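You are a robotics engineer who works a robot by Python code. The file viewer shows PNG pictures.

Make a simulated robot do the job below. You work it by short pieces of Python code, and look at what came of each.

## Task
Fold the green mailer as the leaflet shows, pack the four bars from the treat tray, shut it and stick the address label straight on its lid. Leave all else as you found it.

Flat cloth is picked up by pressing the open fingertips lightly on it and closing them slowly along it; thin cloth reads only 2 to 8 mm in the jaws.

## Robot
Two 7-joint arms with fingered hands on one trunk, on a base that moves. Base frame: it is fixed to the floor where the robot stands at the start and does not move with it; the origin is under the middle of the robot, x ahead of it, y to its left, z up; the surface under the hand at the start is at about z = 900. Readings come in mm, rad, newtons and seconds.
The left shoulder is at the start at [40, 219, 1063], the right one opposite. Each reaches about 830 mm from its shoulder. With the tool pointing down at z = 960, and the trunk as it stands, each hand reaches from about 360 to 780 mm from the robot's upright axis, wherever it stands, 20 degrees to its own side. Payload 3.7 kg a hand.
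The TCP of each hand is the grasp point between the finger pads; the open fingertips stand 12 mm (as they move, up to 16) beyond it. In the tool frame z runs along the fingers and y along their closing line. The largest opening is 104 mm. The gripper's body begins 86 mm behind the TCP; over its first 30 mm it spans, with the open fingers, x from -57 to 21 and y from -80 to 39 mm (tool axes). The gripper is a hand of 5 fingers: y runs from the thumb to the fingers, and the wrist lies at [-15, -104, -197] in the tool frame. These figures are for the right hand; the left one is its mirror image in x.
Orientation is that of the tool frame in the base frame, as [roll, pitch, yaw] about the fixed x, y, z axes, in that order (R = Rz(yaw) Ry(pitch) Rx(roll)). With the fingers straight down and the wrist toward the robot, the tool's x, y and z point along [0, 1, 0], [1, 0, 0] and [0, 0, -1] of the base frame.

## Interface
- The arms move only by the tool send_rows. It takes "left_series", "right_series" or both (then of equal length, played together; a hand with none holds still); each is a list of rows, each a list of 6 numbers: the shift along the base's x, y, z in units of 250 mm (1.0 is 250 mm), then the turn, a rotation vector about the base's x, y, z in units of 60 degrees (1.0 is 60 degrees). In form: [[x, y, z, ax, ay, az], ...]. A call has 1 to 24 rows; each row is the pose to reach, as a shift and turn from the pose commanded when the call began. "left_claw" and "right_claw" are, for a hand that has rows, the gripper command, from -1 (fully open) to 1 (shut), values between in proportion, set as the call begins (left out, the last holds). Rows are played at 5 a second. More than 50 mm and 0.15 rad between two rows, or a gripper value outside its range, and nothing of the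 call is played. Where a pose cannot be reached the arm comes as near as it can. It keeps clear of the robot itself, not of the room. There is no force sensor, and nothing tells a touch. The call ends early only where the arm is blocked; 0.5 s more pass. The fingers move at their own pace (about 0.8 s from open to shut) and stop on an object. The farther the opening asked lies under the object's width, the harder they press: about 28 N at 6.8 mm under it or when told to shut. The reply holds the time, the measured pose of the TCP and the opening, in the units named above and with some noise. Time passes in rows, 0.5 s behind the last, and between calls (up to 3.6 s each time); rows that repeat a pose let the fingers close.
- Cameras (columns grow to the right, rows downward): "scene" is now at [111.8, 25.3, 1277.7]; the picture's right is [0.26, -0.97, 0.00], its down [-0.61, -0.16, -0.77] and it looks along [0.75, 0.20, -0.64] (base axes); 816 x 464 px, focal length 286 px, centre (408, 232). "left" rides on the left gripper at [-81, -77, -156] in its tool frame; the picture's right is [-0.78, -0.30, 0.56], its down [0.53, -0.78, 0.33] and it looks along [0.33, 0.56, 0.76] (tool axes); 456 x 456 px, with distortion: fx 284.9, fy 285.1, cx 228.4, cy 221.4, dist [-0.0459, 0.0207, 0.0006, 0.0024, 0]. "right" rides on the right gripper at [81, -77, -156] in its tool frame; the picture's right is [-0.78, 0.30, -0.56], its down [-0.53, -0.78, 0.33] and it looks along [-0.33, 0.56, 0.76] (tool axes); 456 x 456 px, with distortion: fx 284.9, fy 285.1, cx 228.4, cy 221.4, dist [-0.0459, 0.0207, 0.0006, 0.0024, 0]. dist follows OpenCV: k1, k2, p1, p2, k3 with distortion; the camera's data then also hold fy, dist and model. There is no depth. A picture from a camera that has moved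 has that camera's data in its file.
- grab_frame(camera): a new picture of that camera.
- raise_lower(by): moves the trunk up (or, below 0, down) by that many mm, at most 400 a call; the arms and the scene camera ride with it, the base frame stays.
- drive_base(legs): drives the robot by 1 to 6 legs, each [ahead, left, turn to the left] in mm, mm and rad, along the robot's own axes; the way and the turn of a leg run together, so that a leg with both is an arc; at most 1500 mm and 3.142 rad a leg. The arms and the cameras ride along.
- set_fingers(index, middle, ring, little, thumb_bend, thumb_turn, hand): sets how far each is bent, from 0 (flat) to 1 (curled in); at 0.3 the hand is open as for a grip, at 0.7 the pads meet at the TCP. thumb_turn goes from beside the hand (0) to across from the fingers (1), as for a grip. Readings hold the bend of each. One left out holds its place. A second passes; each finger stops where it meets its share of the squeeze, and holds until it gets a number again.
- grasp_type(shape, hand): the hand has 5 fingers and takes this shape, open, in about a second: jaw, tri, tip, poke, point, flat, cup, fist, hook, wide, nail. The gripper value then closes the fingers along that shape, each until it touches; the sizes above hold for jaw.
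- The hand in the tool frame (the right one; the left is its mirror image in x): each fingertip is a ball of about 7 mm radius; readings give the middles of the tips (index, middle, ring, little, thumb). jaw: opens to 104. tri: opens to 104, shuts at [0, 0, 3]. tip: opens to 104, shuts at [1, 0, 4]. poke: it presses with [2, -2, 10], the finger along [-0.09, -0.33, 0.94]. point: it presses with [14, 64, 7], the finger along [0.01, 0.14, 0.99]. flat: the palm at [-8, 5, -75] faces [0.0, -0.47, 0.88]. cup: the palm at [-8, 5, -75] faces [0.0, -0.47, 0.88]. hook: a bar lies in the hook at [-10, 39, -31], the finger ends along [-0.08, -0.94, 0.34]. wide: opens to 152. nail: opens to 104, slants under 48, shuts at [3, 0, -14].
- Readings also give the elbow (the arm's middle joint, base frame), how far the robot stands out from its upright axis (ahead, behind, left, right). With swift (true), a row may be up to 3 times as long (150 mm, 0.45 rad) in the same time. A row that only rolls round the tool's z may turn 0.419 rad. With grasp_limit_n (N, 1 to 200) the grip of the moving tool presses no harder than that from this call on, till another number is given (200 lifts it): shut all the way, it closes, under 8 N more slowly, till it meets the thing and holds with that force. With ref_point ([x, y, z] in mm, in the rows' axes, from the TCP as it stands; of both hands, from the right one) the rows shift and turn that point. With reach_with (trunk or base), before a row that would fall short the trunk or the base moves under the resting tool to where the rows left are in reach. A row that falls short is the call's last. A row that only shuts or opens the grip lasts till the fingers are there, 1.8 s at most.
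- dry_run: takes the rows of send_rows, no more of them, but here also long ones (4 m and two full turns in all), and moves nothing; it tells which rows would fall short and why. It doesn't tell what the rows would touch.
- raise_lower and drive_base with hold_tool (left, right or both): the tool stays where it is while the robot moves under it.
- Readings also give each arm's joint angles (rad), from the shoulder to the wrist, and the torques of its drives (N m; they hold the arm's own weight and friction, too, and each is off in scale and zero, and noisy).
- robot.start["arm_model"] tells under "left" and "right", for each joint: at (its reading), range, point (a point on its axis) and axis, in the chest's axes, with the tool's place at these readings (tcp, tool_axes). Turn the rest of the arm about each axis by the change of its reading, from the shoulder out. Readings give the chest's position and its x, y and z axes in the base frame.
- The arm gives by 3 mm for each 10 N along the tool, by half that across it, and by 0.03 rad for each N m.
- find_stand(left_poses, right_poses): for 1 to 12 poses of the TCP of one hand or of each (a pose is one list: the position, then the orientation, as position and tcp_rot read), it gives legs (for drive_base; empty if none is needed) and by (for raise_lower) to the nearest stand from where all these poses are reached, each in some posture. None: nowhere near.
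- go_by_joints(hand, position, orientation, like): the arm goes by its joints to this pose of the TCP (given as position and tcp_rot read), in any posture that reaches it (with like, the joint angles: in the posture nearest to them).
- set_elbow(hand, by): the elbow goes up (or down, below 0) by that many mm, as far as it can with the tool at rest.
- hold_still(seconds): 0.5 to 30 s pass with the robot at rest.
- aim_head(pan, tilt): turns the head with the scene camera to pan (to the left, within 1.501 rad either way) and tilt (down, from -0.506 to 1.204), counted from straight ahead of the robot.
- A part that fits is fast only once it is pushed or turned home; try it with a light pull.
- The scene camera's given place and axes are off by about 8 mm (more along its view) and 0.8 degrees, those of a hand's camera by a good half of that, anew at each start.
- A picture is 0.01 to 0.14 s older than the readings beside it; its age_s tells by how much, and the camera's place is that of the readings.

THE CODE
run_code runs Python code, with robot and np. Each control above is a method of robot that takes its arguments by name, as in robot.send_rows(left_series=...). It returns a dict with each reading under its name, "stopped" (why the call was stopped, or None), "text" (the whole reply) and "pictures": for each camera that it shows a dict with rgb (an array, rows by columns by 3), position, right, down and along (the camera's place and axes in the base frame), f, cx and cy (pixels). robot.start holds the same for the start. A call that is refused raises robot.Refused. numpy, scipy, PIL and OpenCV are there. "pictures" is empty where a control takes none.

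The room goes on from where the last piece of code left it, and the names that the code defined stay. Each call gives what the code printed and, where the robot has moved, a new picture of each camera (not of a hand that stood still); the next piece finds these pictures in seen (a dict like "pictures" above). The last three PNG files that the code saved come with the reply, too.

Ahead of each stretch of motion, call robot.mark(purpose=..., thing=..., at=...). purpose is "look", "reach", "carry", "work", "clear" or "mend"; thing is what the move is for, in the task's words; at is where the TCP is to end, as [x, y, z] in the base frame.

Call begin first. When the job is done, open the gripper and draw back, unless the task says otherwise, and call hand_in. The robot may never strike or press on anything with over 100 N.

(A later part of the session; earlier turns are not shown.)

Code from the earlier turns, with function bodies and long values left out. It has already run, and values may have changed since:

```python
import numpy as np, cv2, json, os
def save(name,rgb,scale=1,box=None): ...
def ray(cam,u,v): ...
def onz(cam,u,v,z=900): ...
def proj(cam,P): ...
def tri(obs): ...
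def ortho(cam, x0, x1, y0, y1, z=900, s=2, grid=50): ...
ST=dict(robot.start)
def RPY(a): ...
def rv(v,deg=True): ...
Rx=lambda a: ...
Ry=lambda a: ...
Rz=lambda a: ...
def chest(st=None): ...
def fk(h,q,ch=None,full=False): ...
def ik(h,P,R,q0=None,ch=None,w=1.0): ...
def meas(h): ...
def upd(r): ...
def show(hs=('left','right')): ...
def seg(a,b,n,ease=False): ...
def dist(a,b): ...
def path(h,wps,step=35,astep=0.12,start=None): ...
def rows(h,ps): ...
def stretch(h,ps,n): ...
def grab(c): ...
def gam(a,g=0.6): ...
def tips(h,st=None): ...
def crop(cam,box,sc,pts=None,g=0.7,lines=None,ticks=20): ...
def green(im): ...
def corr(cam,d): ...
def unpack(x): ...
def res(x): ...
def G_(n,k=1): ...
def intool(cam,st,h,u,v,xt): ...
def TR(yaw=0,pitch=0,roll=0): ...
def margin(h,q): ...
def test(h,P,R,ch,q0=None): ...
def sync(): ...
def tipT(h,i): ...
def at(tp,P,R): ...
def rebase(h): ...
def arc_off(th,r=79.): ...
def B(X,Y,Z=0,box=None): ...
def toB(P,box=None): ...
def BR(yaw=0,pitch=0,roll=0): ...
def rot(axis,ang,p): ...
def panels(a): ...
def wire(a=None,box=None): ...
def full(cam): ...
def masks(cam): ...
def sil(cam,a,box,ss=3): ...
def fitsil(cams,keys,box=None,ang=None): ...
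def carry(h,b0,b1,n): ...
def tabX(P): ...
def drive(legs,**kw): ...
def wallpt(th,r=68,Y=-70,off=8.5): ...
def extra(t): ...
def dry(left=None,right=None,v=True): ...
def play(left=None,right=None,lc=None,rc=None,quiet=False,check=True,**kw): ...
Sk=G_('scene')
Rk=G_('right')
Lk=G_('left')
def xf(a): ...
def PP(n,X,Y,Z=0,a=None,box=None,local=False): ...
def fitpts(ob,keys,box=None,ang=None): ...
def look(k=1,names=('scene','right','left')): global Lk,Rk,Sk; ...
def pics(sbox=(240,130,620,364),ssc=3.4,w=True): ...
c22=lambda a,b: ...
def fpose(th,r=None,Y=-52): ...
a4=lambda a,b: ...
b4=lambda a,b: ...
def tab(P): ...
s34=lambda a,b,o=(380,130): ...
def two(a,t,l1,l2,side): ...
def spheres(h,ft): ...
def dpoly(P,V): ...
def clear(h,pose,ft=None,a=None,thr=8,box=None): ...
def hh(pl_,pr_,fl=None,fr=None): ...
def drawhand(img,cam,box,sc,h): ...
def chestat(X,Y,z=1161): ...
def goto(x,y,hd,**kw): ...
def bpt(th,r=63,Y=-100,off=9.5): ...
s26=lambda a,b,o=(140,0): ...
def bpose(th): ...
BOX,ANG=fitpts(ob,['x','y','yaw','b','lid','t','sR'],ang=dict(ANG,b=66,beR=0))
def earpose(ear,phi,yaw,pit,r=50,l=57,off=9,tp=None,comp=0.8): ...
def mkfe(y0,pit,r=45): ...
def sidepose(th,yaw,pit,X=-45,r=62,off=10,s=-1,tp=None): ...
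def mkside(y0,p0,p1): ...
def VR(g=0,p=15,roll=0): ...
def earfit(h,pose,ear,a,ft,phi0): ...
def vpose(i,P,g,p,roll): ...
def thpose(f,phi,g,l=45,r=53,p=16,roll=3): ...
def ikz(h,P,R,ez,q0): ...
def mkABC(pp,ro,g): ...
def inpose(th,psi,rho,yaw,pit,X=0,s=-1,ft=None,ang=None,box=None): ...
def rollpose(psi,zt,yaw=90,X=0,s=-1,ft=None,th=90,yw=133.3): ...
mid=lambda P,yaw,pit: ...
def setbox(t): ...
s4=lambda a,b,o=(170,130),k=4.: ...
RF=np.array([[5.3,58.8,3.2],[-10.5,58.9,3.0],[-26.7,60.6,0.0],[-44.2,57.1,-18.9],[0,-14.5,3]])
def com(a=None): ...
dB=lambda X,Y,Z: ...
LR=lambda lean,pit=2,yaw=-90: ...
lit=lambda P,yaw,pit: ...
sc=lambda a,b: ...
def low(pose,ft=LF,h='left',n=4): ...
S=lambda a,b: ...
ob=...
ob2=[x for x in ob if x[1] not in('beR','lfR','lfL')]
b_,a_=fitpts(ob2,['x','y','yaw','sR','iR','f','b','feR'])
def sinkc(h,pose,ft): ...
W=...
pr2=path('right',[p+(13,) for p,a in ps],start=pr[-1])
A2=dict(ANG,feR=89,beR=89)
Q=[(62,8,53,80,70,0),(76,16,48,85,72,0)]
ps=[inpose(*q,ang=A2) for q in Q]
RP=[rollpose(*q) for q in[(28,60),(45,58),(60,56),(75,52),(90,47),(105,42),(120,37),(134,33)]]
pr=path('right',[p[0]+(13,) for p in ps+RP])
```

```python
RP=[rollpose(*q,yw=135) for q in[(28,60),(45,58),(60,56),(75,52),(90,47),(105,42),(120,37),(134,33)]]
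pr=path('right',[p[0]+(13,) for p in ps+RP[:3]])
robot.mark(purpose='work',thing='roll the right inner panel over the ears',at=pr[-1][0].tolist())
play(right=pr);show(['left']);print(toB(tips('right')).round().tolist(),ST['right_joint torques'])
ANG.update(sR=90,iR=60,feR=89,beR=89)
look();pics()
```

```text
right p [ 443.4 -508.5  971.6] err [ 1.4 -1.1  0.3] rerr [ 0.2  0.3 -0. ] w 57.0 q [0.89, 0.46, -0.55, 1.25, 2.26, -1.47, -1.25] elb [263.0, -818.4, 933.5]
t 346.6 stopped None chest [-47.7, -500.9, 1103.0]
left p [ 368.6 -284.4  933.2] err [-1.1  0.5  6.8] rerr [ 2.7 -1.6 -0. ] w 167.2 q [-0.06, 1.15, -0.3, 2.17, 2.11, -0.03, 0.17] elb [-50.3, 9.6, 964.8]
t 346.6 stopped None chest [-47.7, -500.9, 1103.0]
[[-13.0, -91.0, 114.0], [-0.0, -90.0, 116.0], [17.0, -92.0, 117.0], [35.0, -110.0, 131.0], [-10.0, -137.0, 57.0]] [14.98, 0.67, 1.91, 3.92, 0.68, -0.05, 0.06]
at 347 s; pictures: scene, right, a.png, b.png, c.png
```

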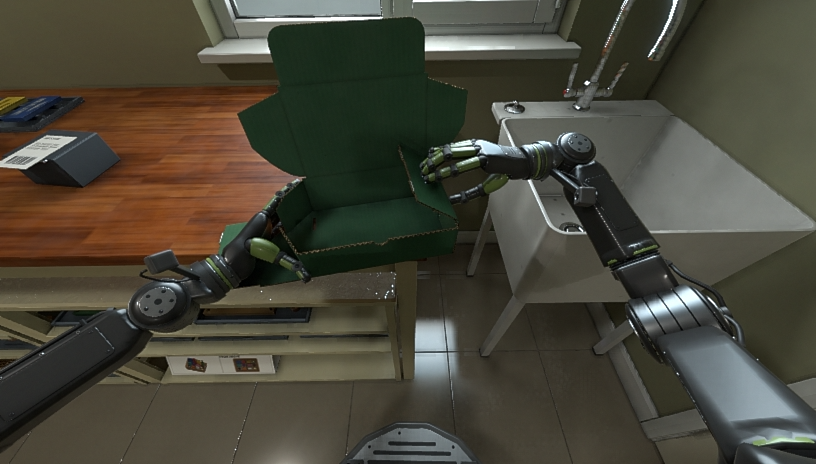

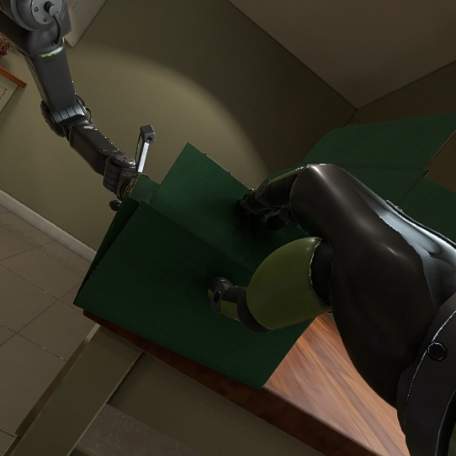

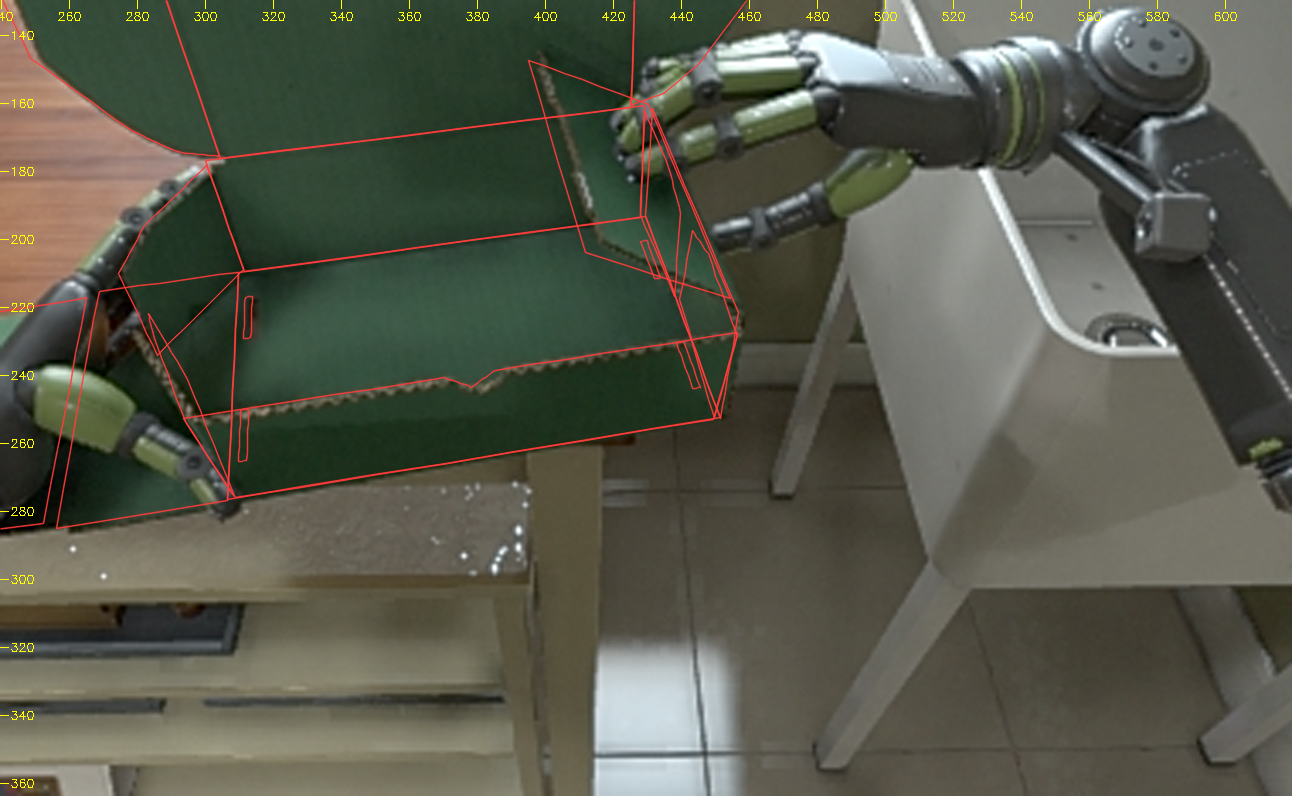

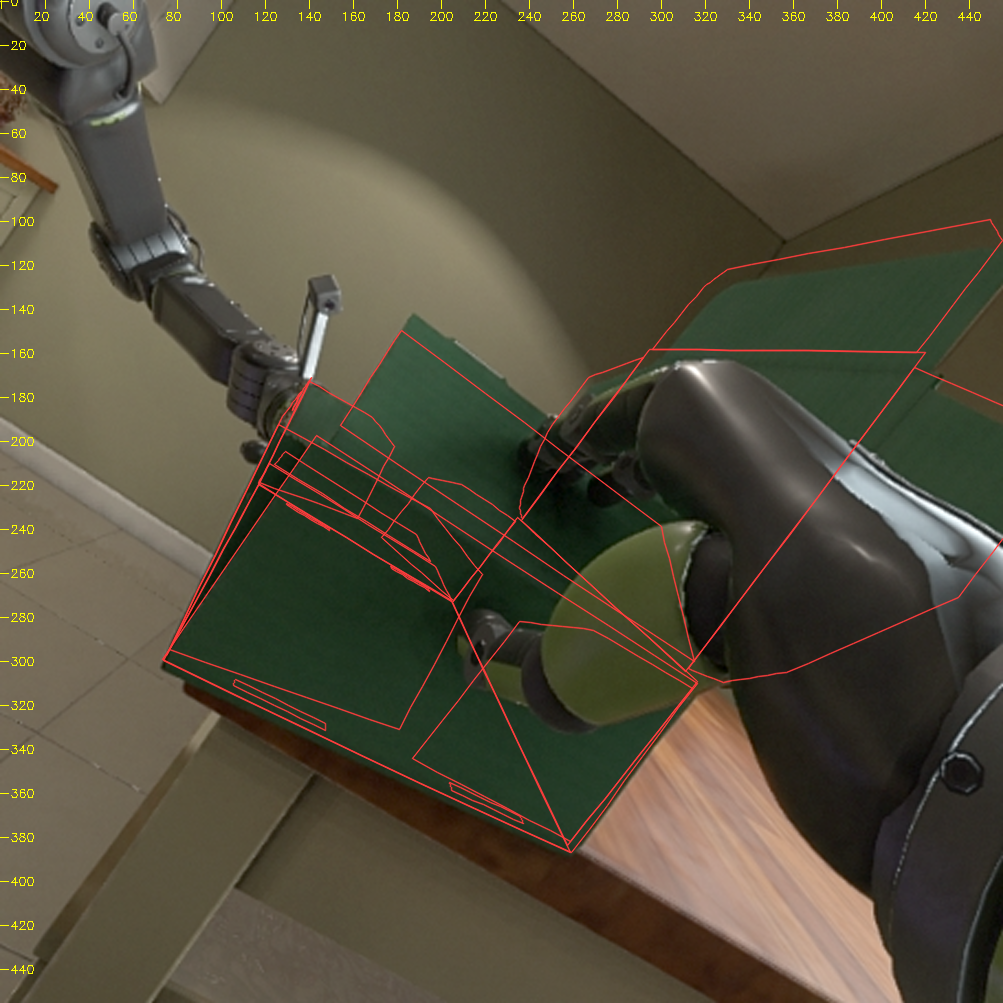

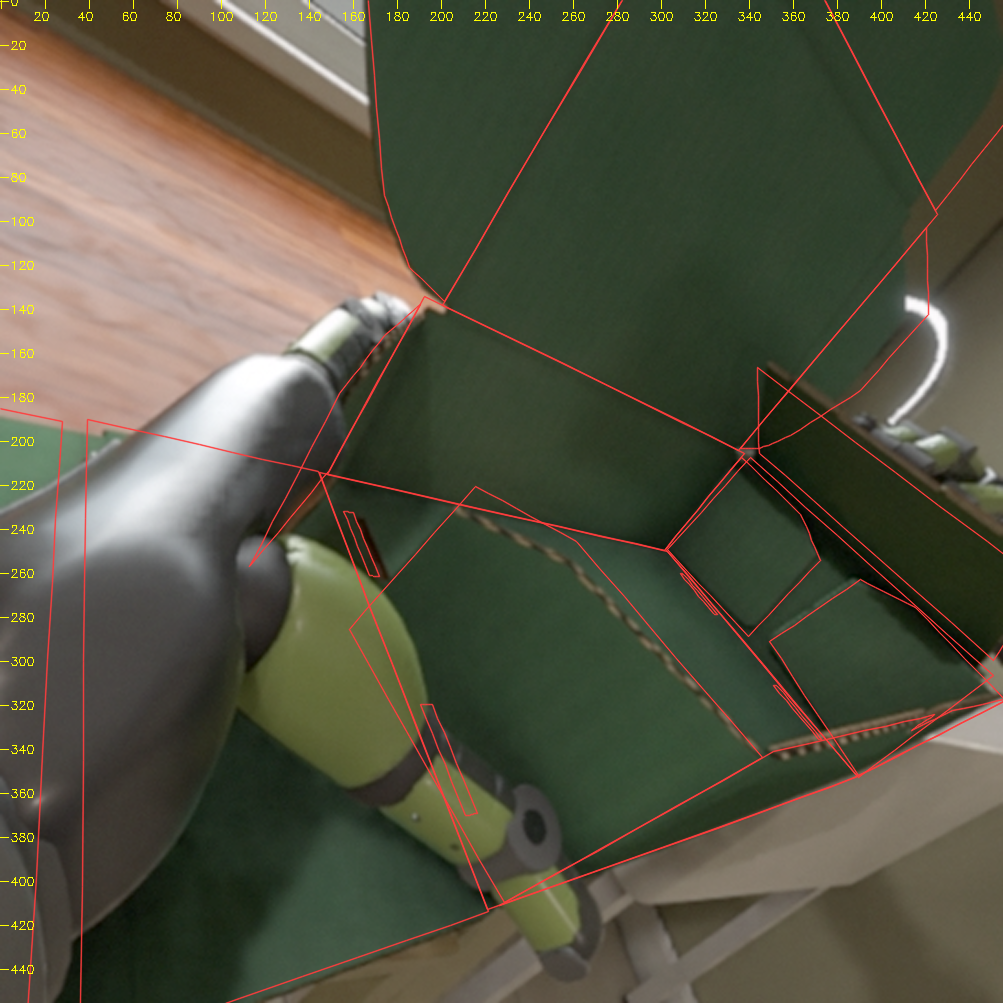

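```python
pr=path('right',[p[0]+(10,) for p in RP[3:7]])
play(right=pr);show(['left']);print(toB(tips('right')).round().tolist(),ST['right_joint torques'])
ANG.update(sR=90,iR=117)
look();pics()
```

```text
right p [ 442.4 -502.7  948.6] err [ 2.2 -0.8  1.6] rerr [ 0.2 -0.2 -0. ] w 58.3 q [1.11, 0.5, -0.79, 1.38, 1.93, -1.47, -1.02] elb [291.4, -823.5, 987.0]
t 348.3 stopped None chest [-47.6, -500.4, 1103.6]
left p [ 368.6 -284.4  933.2] err [-1.1  0.5  6.8] rerr [ 2.7 -1.6 -0. ] w 167.1 q [-0.07, 1.15, -0.3, 2.17, 2.1, -0.03, 0.17] elb [-51.7, 9.9, 965.6]
t 348.3 stopped None chest [-47.6, -500.4, 1103.6]
[[-13.0, -69.0, 67.0], [1.0, -63.0, 66.0], [18.0, -67.0, 68.0], [35.0, -75.0, 89.0], [-9.0, -137.0, 39.0]] [15.15, 0.35, 1.87, 2.56, 0.24, 0.31, 0.09]
at 348 s; pictures: scene, right, a.png, b.png, c.png
```

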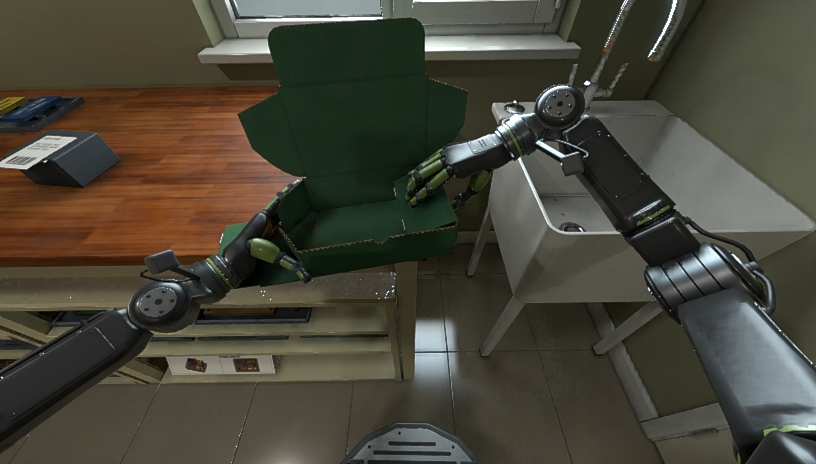

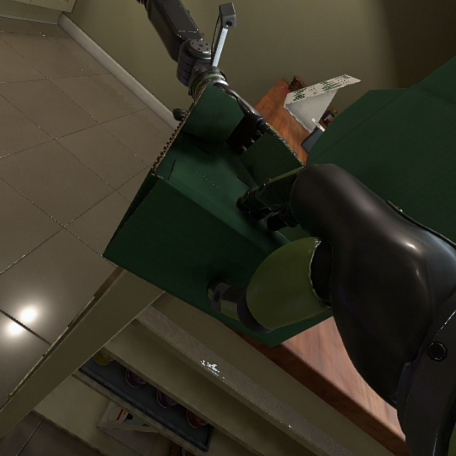

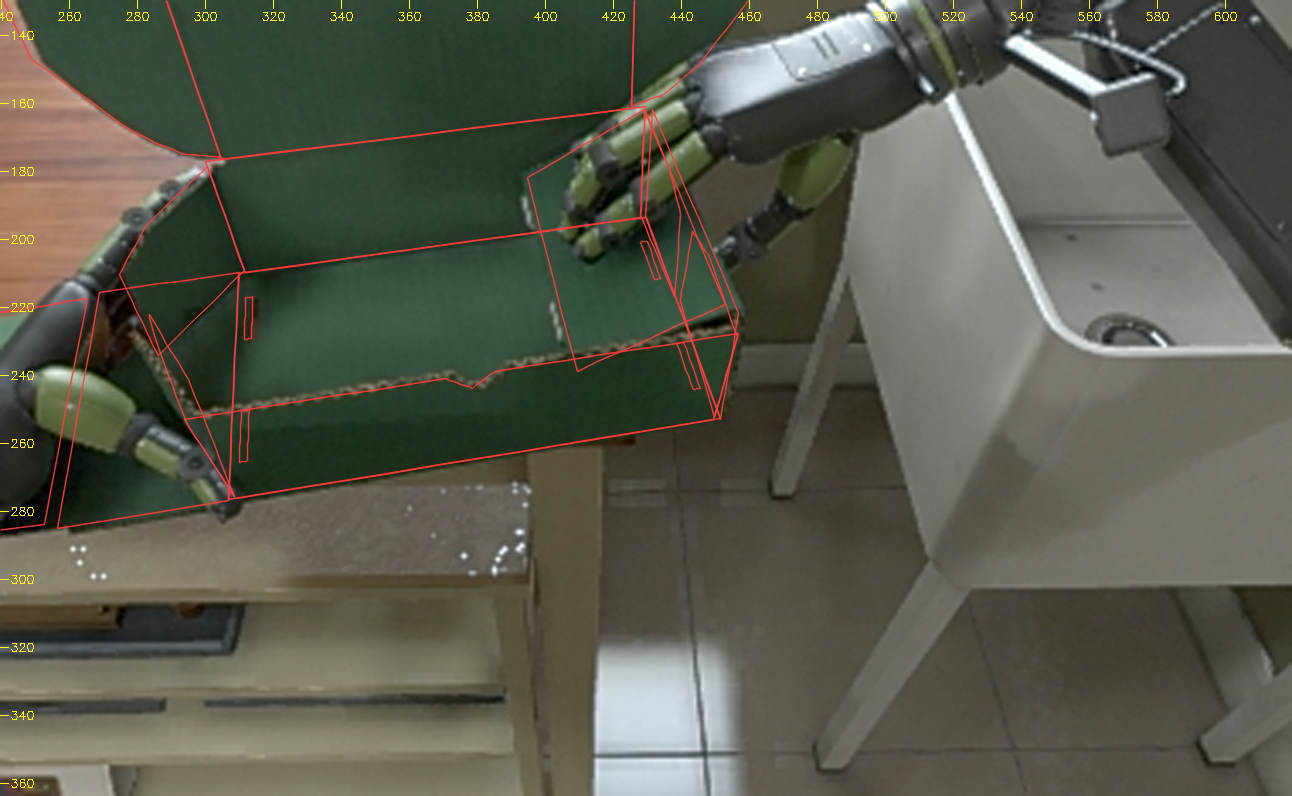

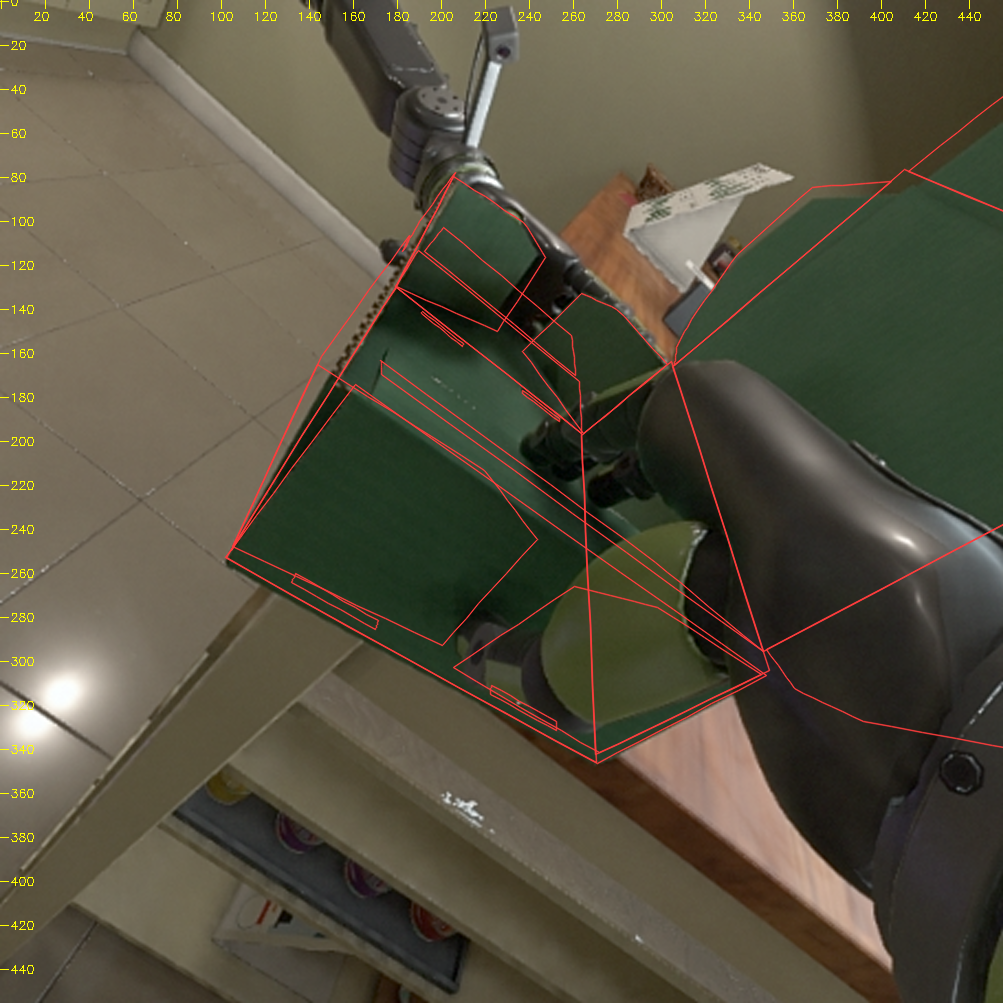

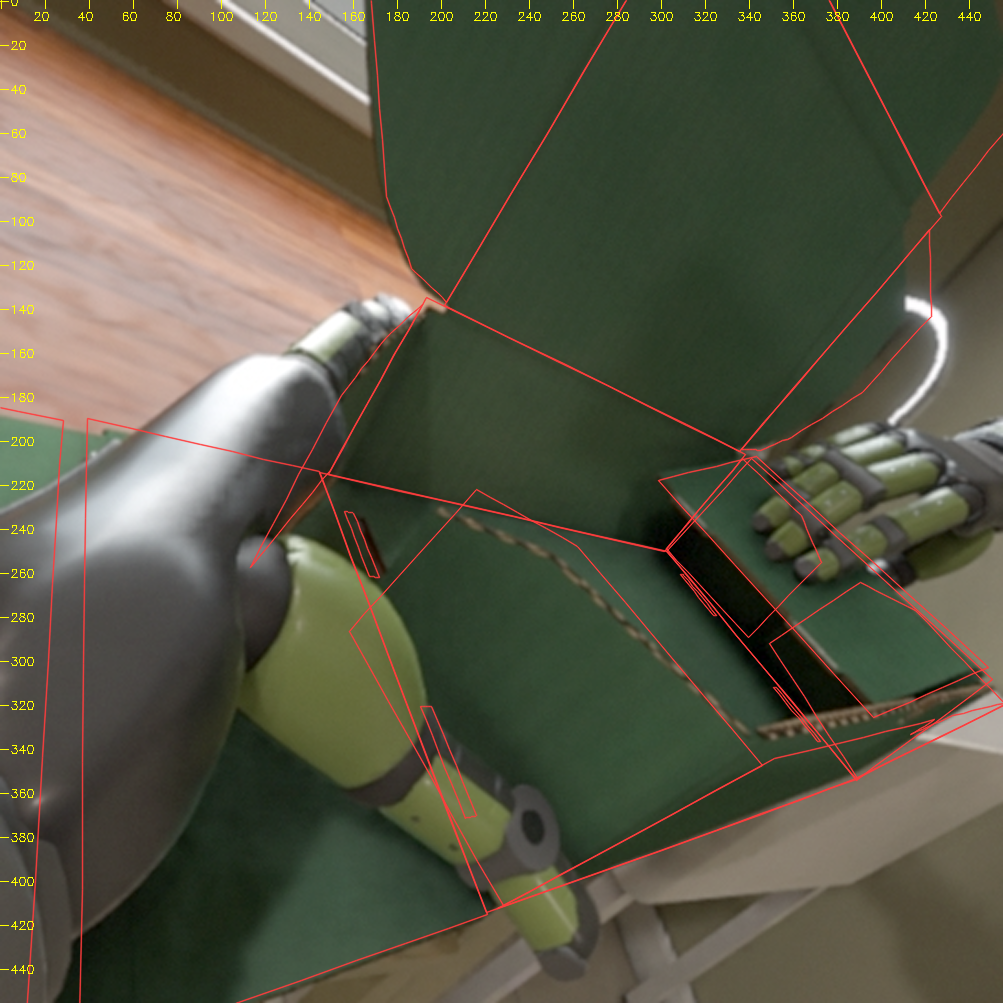

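```python
ANG.update(f=86)
p,a,x=rollpose(130,32,yw=133);print(x,toB(p[0]+RF@p[1].T).round().tolist())
pr=path('right',[p+(8,)],astep=0.07)
play(right=pr,quiet=True)
upd(robot.set_fingers(index=0.56,middle=0.56,ring=0.56,little=0.56,hand='right'))
show();print(toB(tips('right')).round().tolist(),ST['right_joint torques'],ST['right_bend'])
ANG.update(sR=90,iR=158)
look();pics()
```

```text
[66.7 11.4] [[-16.0, -61.0, 46.0], [0.0, -61.0, 47.0], [16.0, -60.0, 50.0], [34.0, -67.0, 68.0], [-10.0, -133.0, 32.0]]
left p [ 370.  -283.2  932.8] err [0.3 1.7 6.4] rerr [ 2.4 -1.5  0.2] w 164.9 q [-0.06, 1.15, -0.31, 2.17, 2.1, -0.02, 0.17] elb [-49.6, 7.6, 969.8]
right p [ 440.9 -501.5  940.8] err [ 1.7 -2.7  1. ] rerr [ 0.2  0.2 -0.1] w 55.1 q [1.18, 0.48, -0.87, 1.41, 1.83, -1.51, -0.93] elb [301.0, -817.3, 1004.3]
t 350.6 stopped None chest [-47.5, -500.1, 1103.6]
[[-17.0, -67.0, 47.0], [1.0, -98.0, 43.0], [16.0, -99.0, 43.0], [36.0, -88.0, 57.0], [-7.0, -134.0, 34.0]] [16.89, -0.15, 3.89, 1.55, 0.32, 0.55, 0.06] [0.32, 0.58, 0.57, 0.48, 0.64, 1.0]
at 351 s; pictures: scene, right, a.png, b.png, c.png
```

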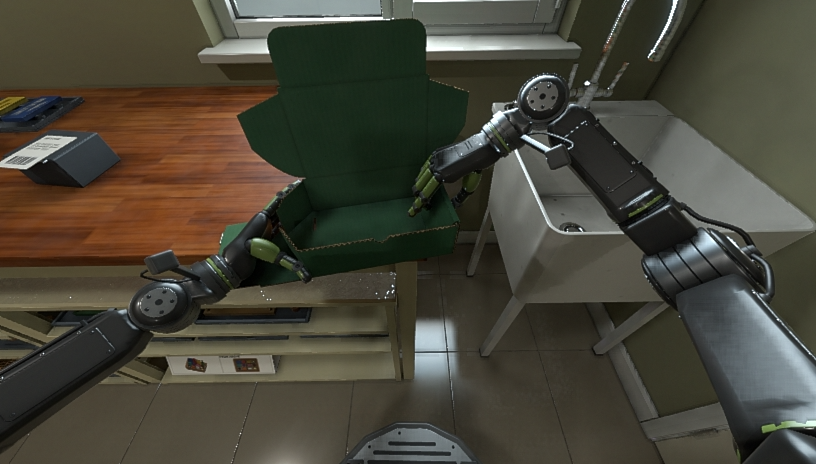

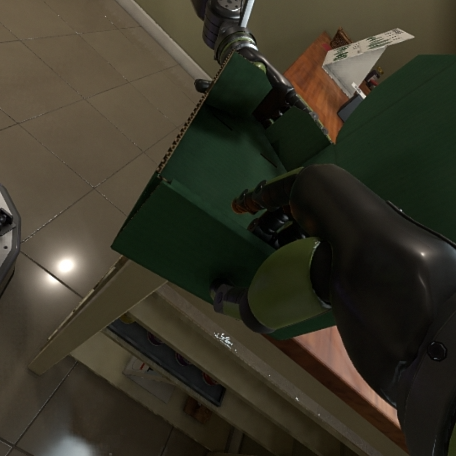

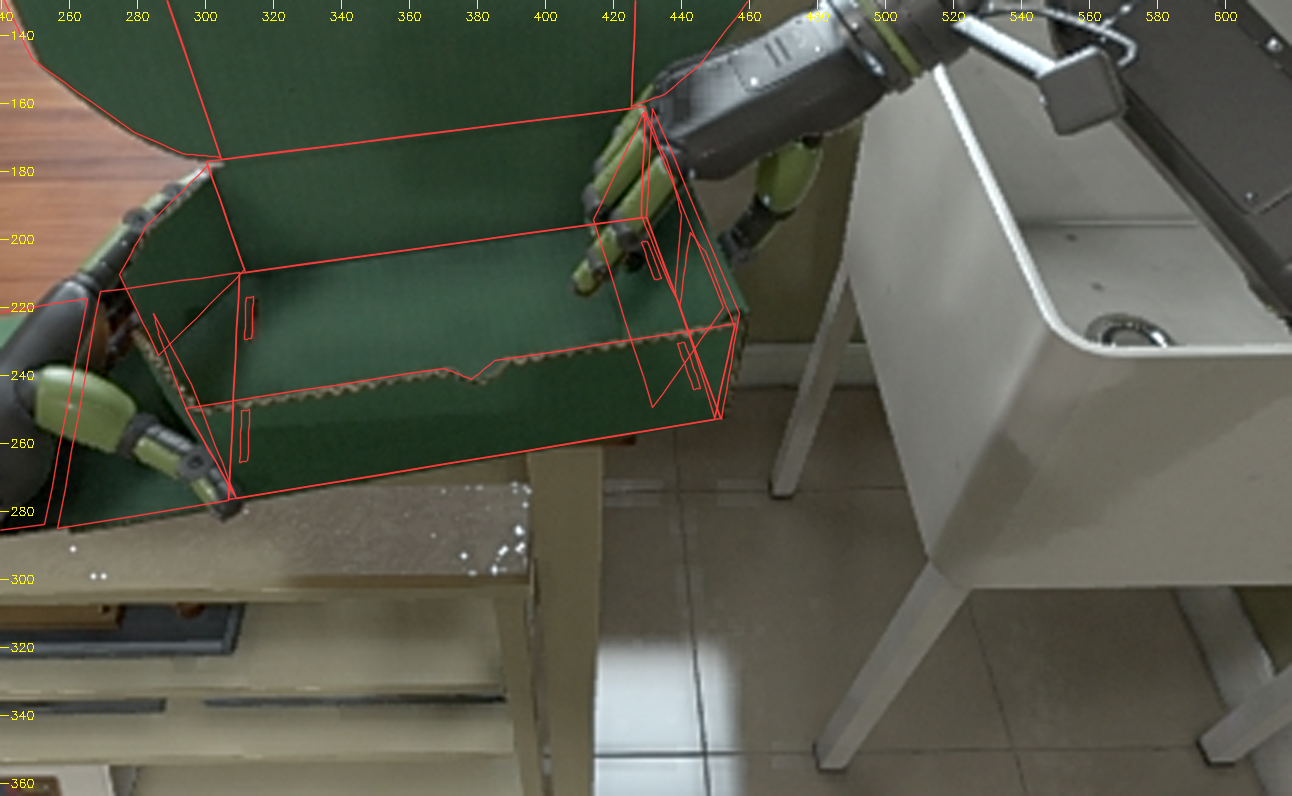

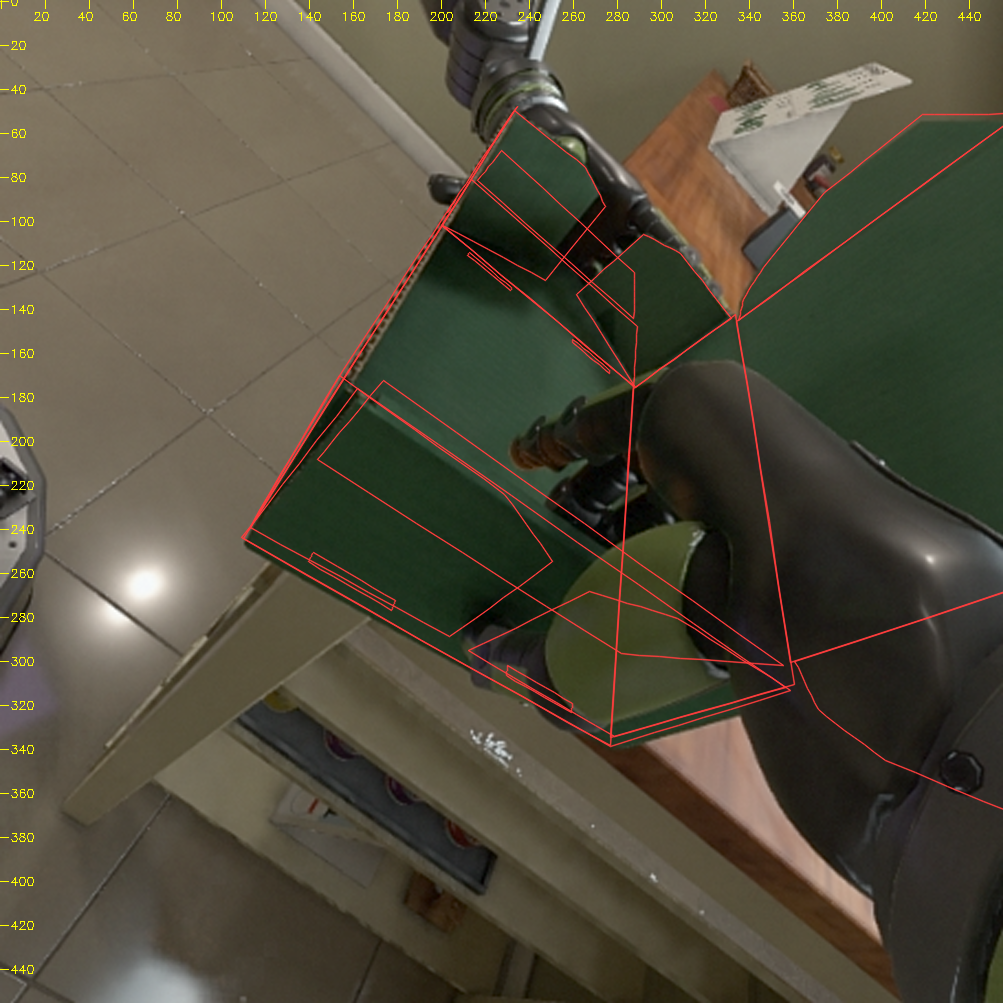

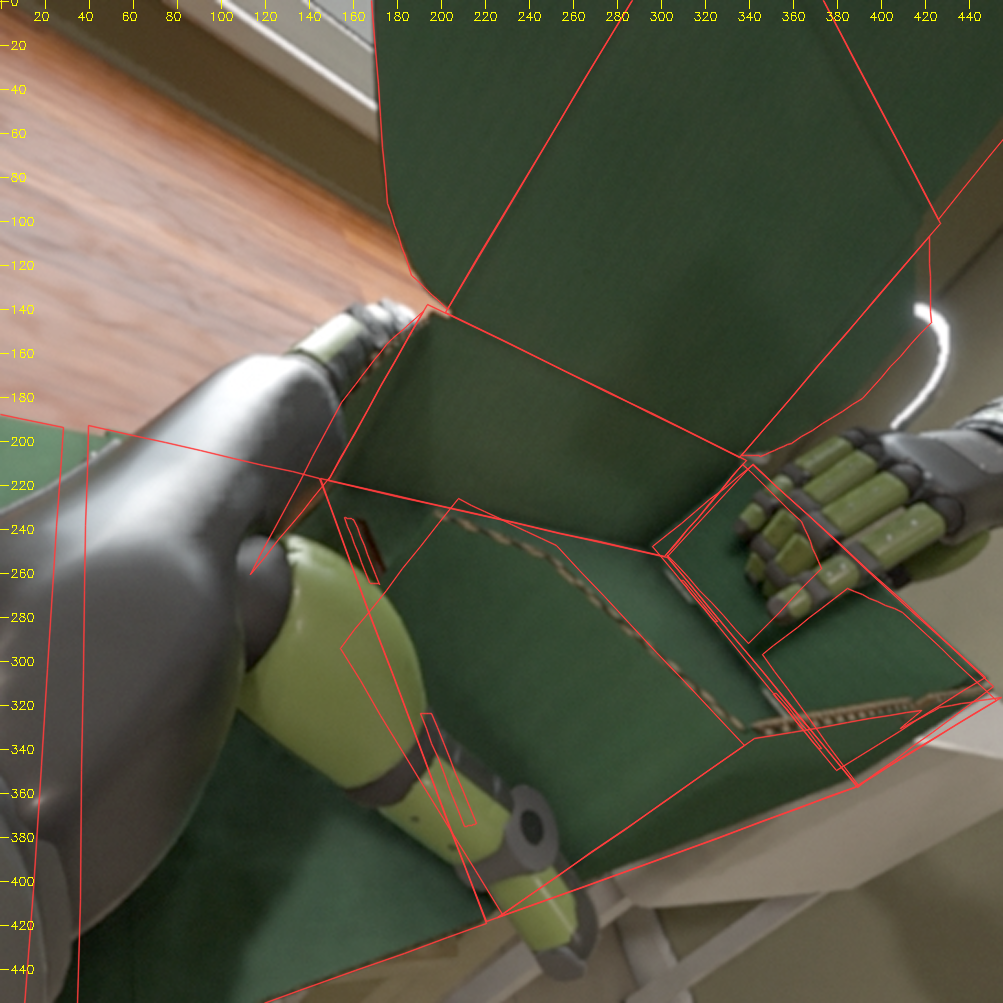

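```python
upd(robot.set_fingers(index=0.72,middle=0.72,ring=0.72,little=0.72,hand='right'))
show();print(toB(tips('right')).round().tolist(),ST['right_joint torques'],ST['right_bend'])
ANG.update(sR=90,iR=180)
look(2)
save('a.png',crop(Sk,(380,140,500,270),8));save('b.png',crop(Rk,full(Rk),2.2));save('c.png',crop(Lk,(280,190,456,366),5.6))
```

```text
left p [ 369.9 -283.1  932.9] err [0.2 1.8 6.5] rerr [ 2.3 -1.7  0. ] w 164.8 q [-0.06, 1.15, -0.31, 2.17, 2.1, -0.02, 0.17] elb [-49.6, 7.6, 969.8]
right p [ 440.  -495.6  942.5] err [0.8 3.2 2.7] rerr [0.2 0.1 0.9] w 18.7 q [1.18, 0.47, -0.87, 1.4, 1.83, -1.51, -0.94] elb [301.8, -814.9, 1005.9]
t 352.2 stopped None chest [-46.5, -499.2, 1103.7]
[[-16.0, -99.0, 37.0], [3.0, -100.0, 40.0], [19.0, -100.0, 41.0], [36.0, -106.0, 54.0], [-9.0, -133.0, 35.0]] [15.82, 2.87, 3.09, 0.38, -0.27, -0.6, 0.33] [0.59, 0.63, 0.63, 0.68, 0.61, 1.0]
at 352 s; pictures: scene, right, a.png, b.png, c.png
```

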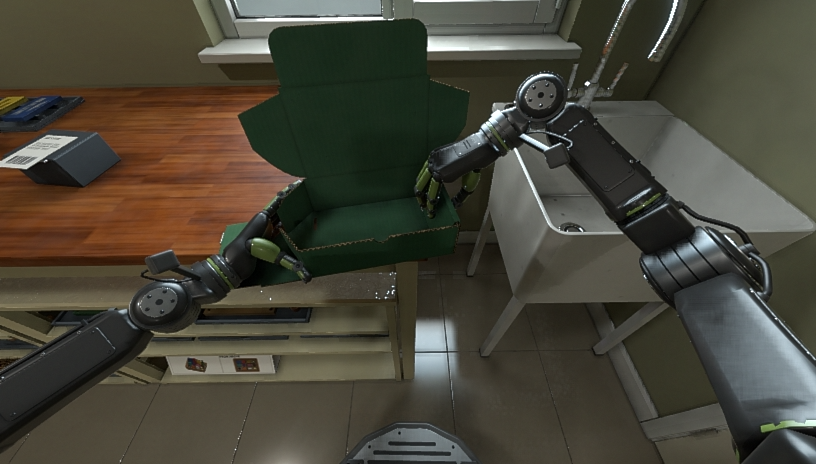

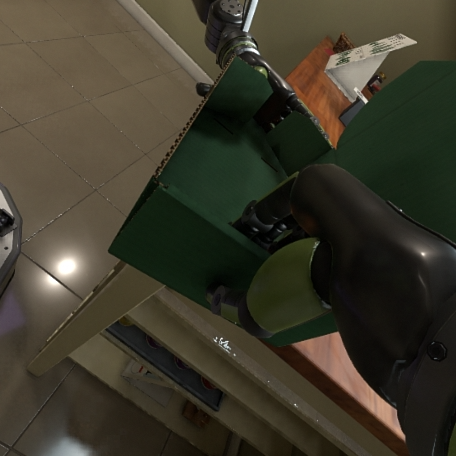

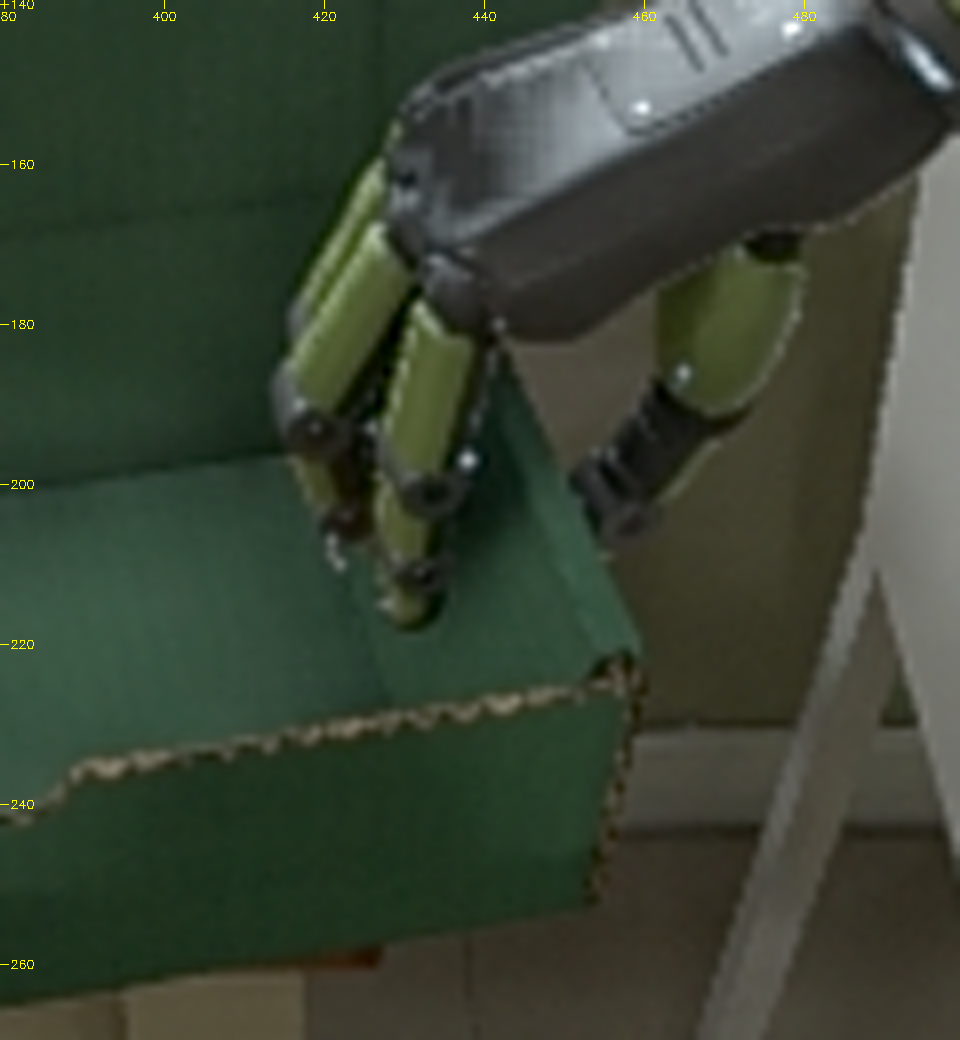

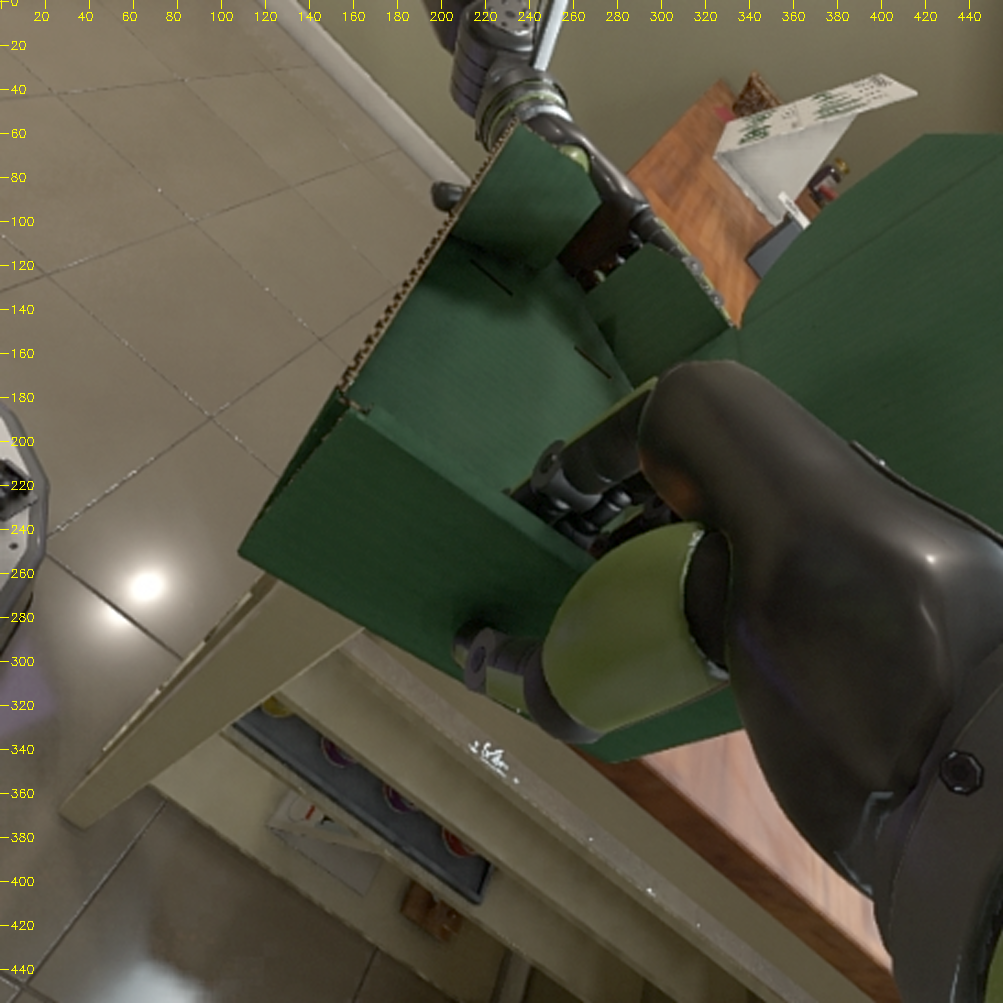

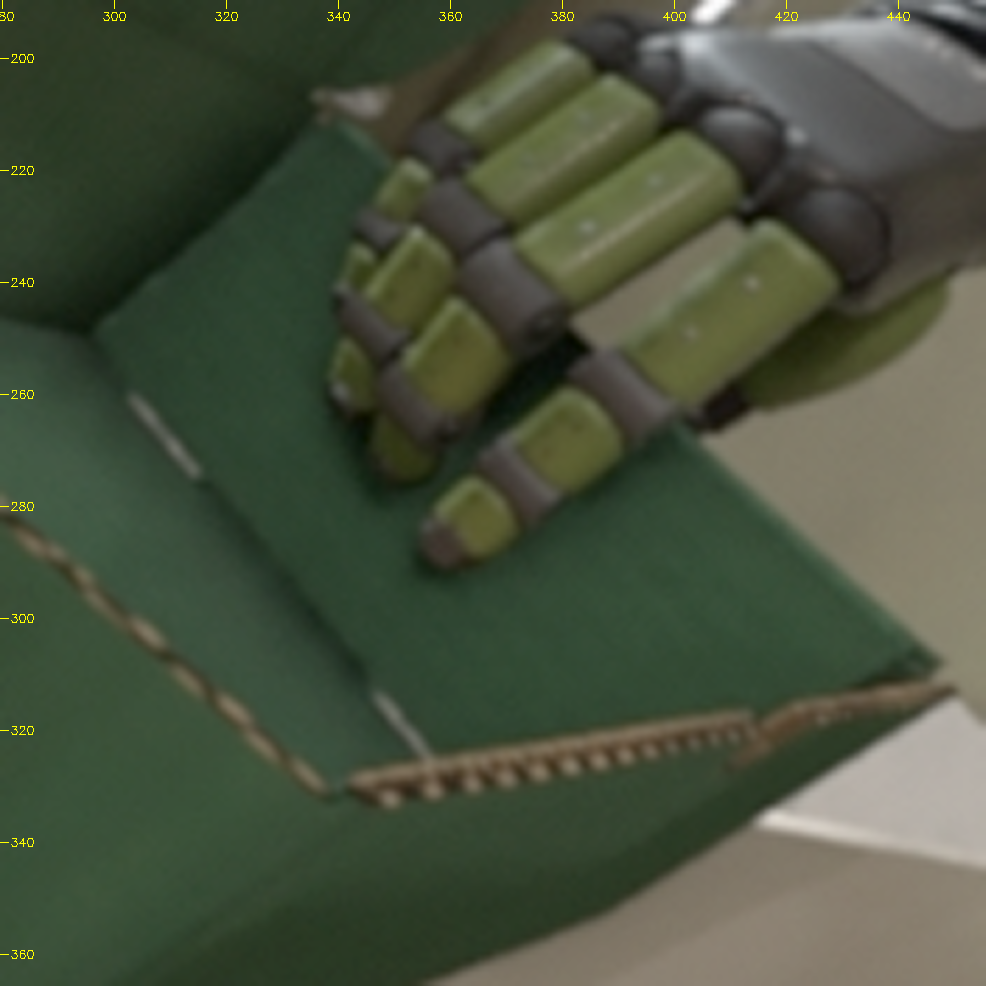

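```python
for nm,c,uv in[('tab1a',Lk,(303,260)),('tab1b',Lk,(315,274)),('tab2a',Lk,(346.5,313)),('tab2b',Lk,(356,325)),('corner',Lk,(296.5,249)),('S tab1b',Sk,(421.5,209.5)),('S edge',Sk,(428,228)),('S corner',Sk,(415,196))]:
    print(nm,[toB(onz(c,*uv,902+z)).round(1).tolist() for z in(0,3,6)])
P,e=tri([(Lk,315,274),(Sk,421.5,209.5)]);print(toB(P),e)
print(proj(Lk,[B(x,-117.5,0) for x in(58.5,25.5,-25.5,-58.5)]))
for n,o_ in [('wall top front',[(Rk,)+c22(338,403),(Sk,459,222)]),('spine inner front',[(Rk,)+c22(365,412),(Sk,454,222.5)])]:
    P,e=tri(o_);print(n,toB(P),e)
save('a.png',crop(Rk,(100,150,260,310),6));save('b.png',crop(Sk,(410,170,470,260),11))
```

```text
tab1a [[61.9, -106.3, 0.0], [57.9, -98.3, 3.0], [53.8, -90.3, 6.0]]
tab1b [[36.8, -108.0, 0.0], [33.3, -99.9, 3.0], [29.9, -91.9, 6.0]]
tab2a [[-24.2, -107.0, 0.0], [-26.2, -99.0, 3.0], [-28.3, -91.0, 6.0]]
tab2b [[-40.5, -106.3, 0.0], [-42.2, -98.3, 3.0], [-43.8, -90.3, 6.0]]
corner [[84.8, -114.1, 0.0], [80.2, -105.9, 3.0], [75.6, -97.7, 6.0]]
S tab1b [[36.3, -95.4, 0.0], [33.3, -94.6, 3.0], [30.3, -93.8, 6.0]]
S edge [[-14.9, -96.4, 0.0], [-17.5, -95.6, 3.0], [-20.1, -94.8, 6.0]]
S corner [[78.5, -90.9, 0.0], [75.2, -90.2, 3.0], [71.9, -89.5, 6.0]]
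[ 30.9 -94.    5.3] [0.1, 0.1]
[[308.8 262.6]
 [324.  281. ]
 [351.1 313.7]
 [371.3 338.2]]
wall top front [ -81.9 -126.5   78.7] [1.2, 1.2]
spine inner front [ -76.1 -120.1   74.2] [0.1, 0.1]
at 352 s; pictures: a.png, b.png
```

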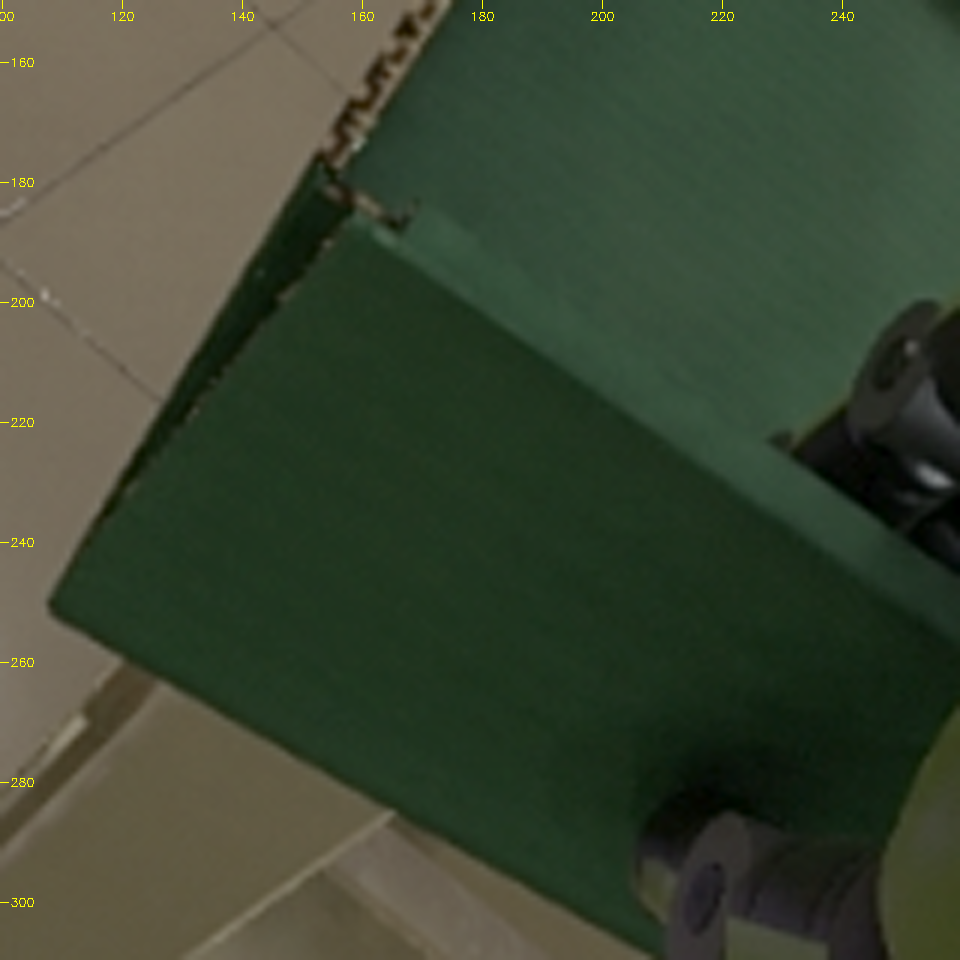

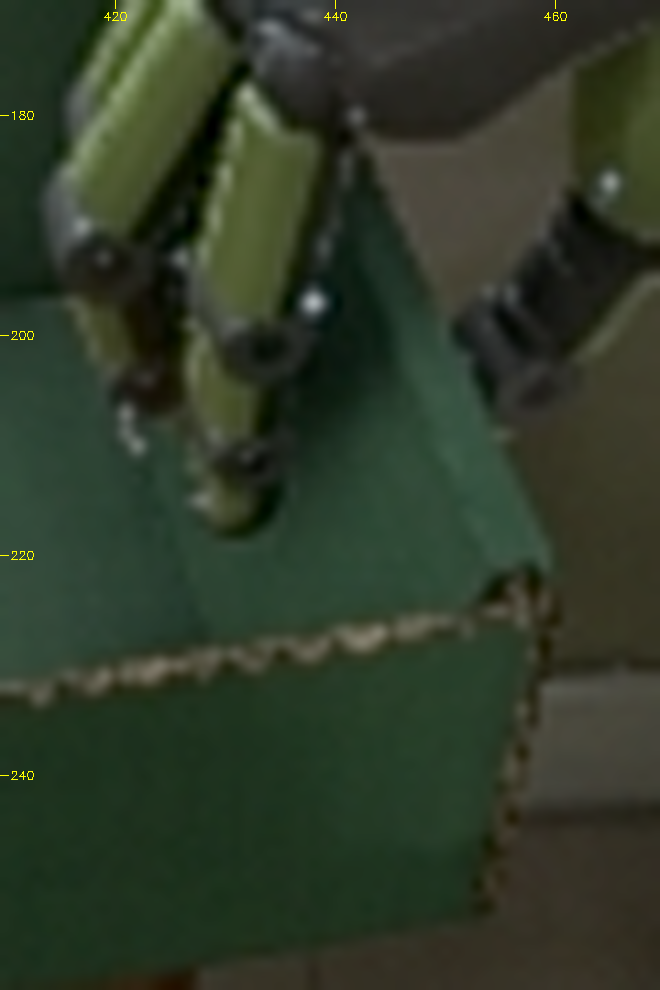

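```python
print(np.array(ST['right_fingertips']).round(1))
upd(robot.set_fingers(index=0.53,middle=0.53,ring=0.53,little=0.53,hand='right'))
F53=np.array(ST['right_fingertips']);print(F53.round(1),toB(tips('right')).round().tolist())
ANG.update(iR=158)
for pit,zt in((0,22),(-5,25),(-8,26)):
    p=at(RF[4],B(-10,-133,zt),BR(90,pit));print(pit,toB(p[0]+F53@p[1].T).round().tolist(),clear('right',p,F53,thr=10))
```

```text
[[  6.9  16.6   6.6]
 [-12.4  15.5   4. ]
 [-27.6  15.7   2.2]
 [-44.5  11.9 -11.4]
 [  0.2 -16.8   2.1]]
[[  7.   26.4   6.8]
 [-11.9  27.5   4.9]
 [-27.9  29.2   0.5]
 [-44.   30.9 -12.2]
 [  0.2 -16.8   2.1]] [[-15.0, -93.0, 37.0], [3.0, -93.0, 40.0], [19.0, -92.0, 44.0], [36.0, -93.0, 57.0], [-9.0, -137.0, 34.0]]
0 [[-17.0, -92.0, 18.0], [2.0, -91.0, 20.0], [18.0, -89.0, 24.0], [34.0, -88.0, 37.0], [-10.0, -135.0, 23.0]] index/iR:-8 middle/iR:-6 ring/iR:-3 thumb/sR:3 little/iR:3 thumb/feR:5 thenar/sR:8 index/floor:10
-5 [[-17.0, -93.0, 18.0], [2.0, -91.0, 19.0], [18.0, -89.0, 24.0], [34.0, -86.0, 36.0], [-10.0, -135.0, 26.0]] index/iR:-8 middle/iR:-7 ring/iR:-3 thumb/sR:3 little/iR:4 thenar/sR:4 thumb/feR:5 index/floor:9 thenar/iR:9
-8 [[-17.0, -93.0, 17.0], [2.0, -92.0, 18.0], [18.0, -89.0, 22.0], [34.0, -86.0, 35.0], [-10.0, -135.0, 27.0]] middle/iR:-8 index/iR:-7 ring/iR:-4 thenar/sR:2 thumb/sR:2 little/iR:4 thumb/feR:5 thenar/iR:7 index/floor:8 thenar/feR:10 middle/floor:10
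at 354 s; pictures: scene, right
```

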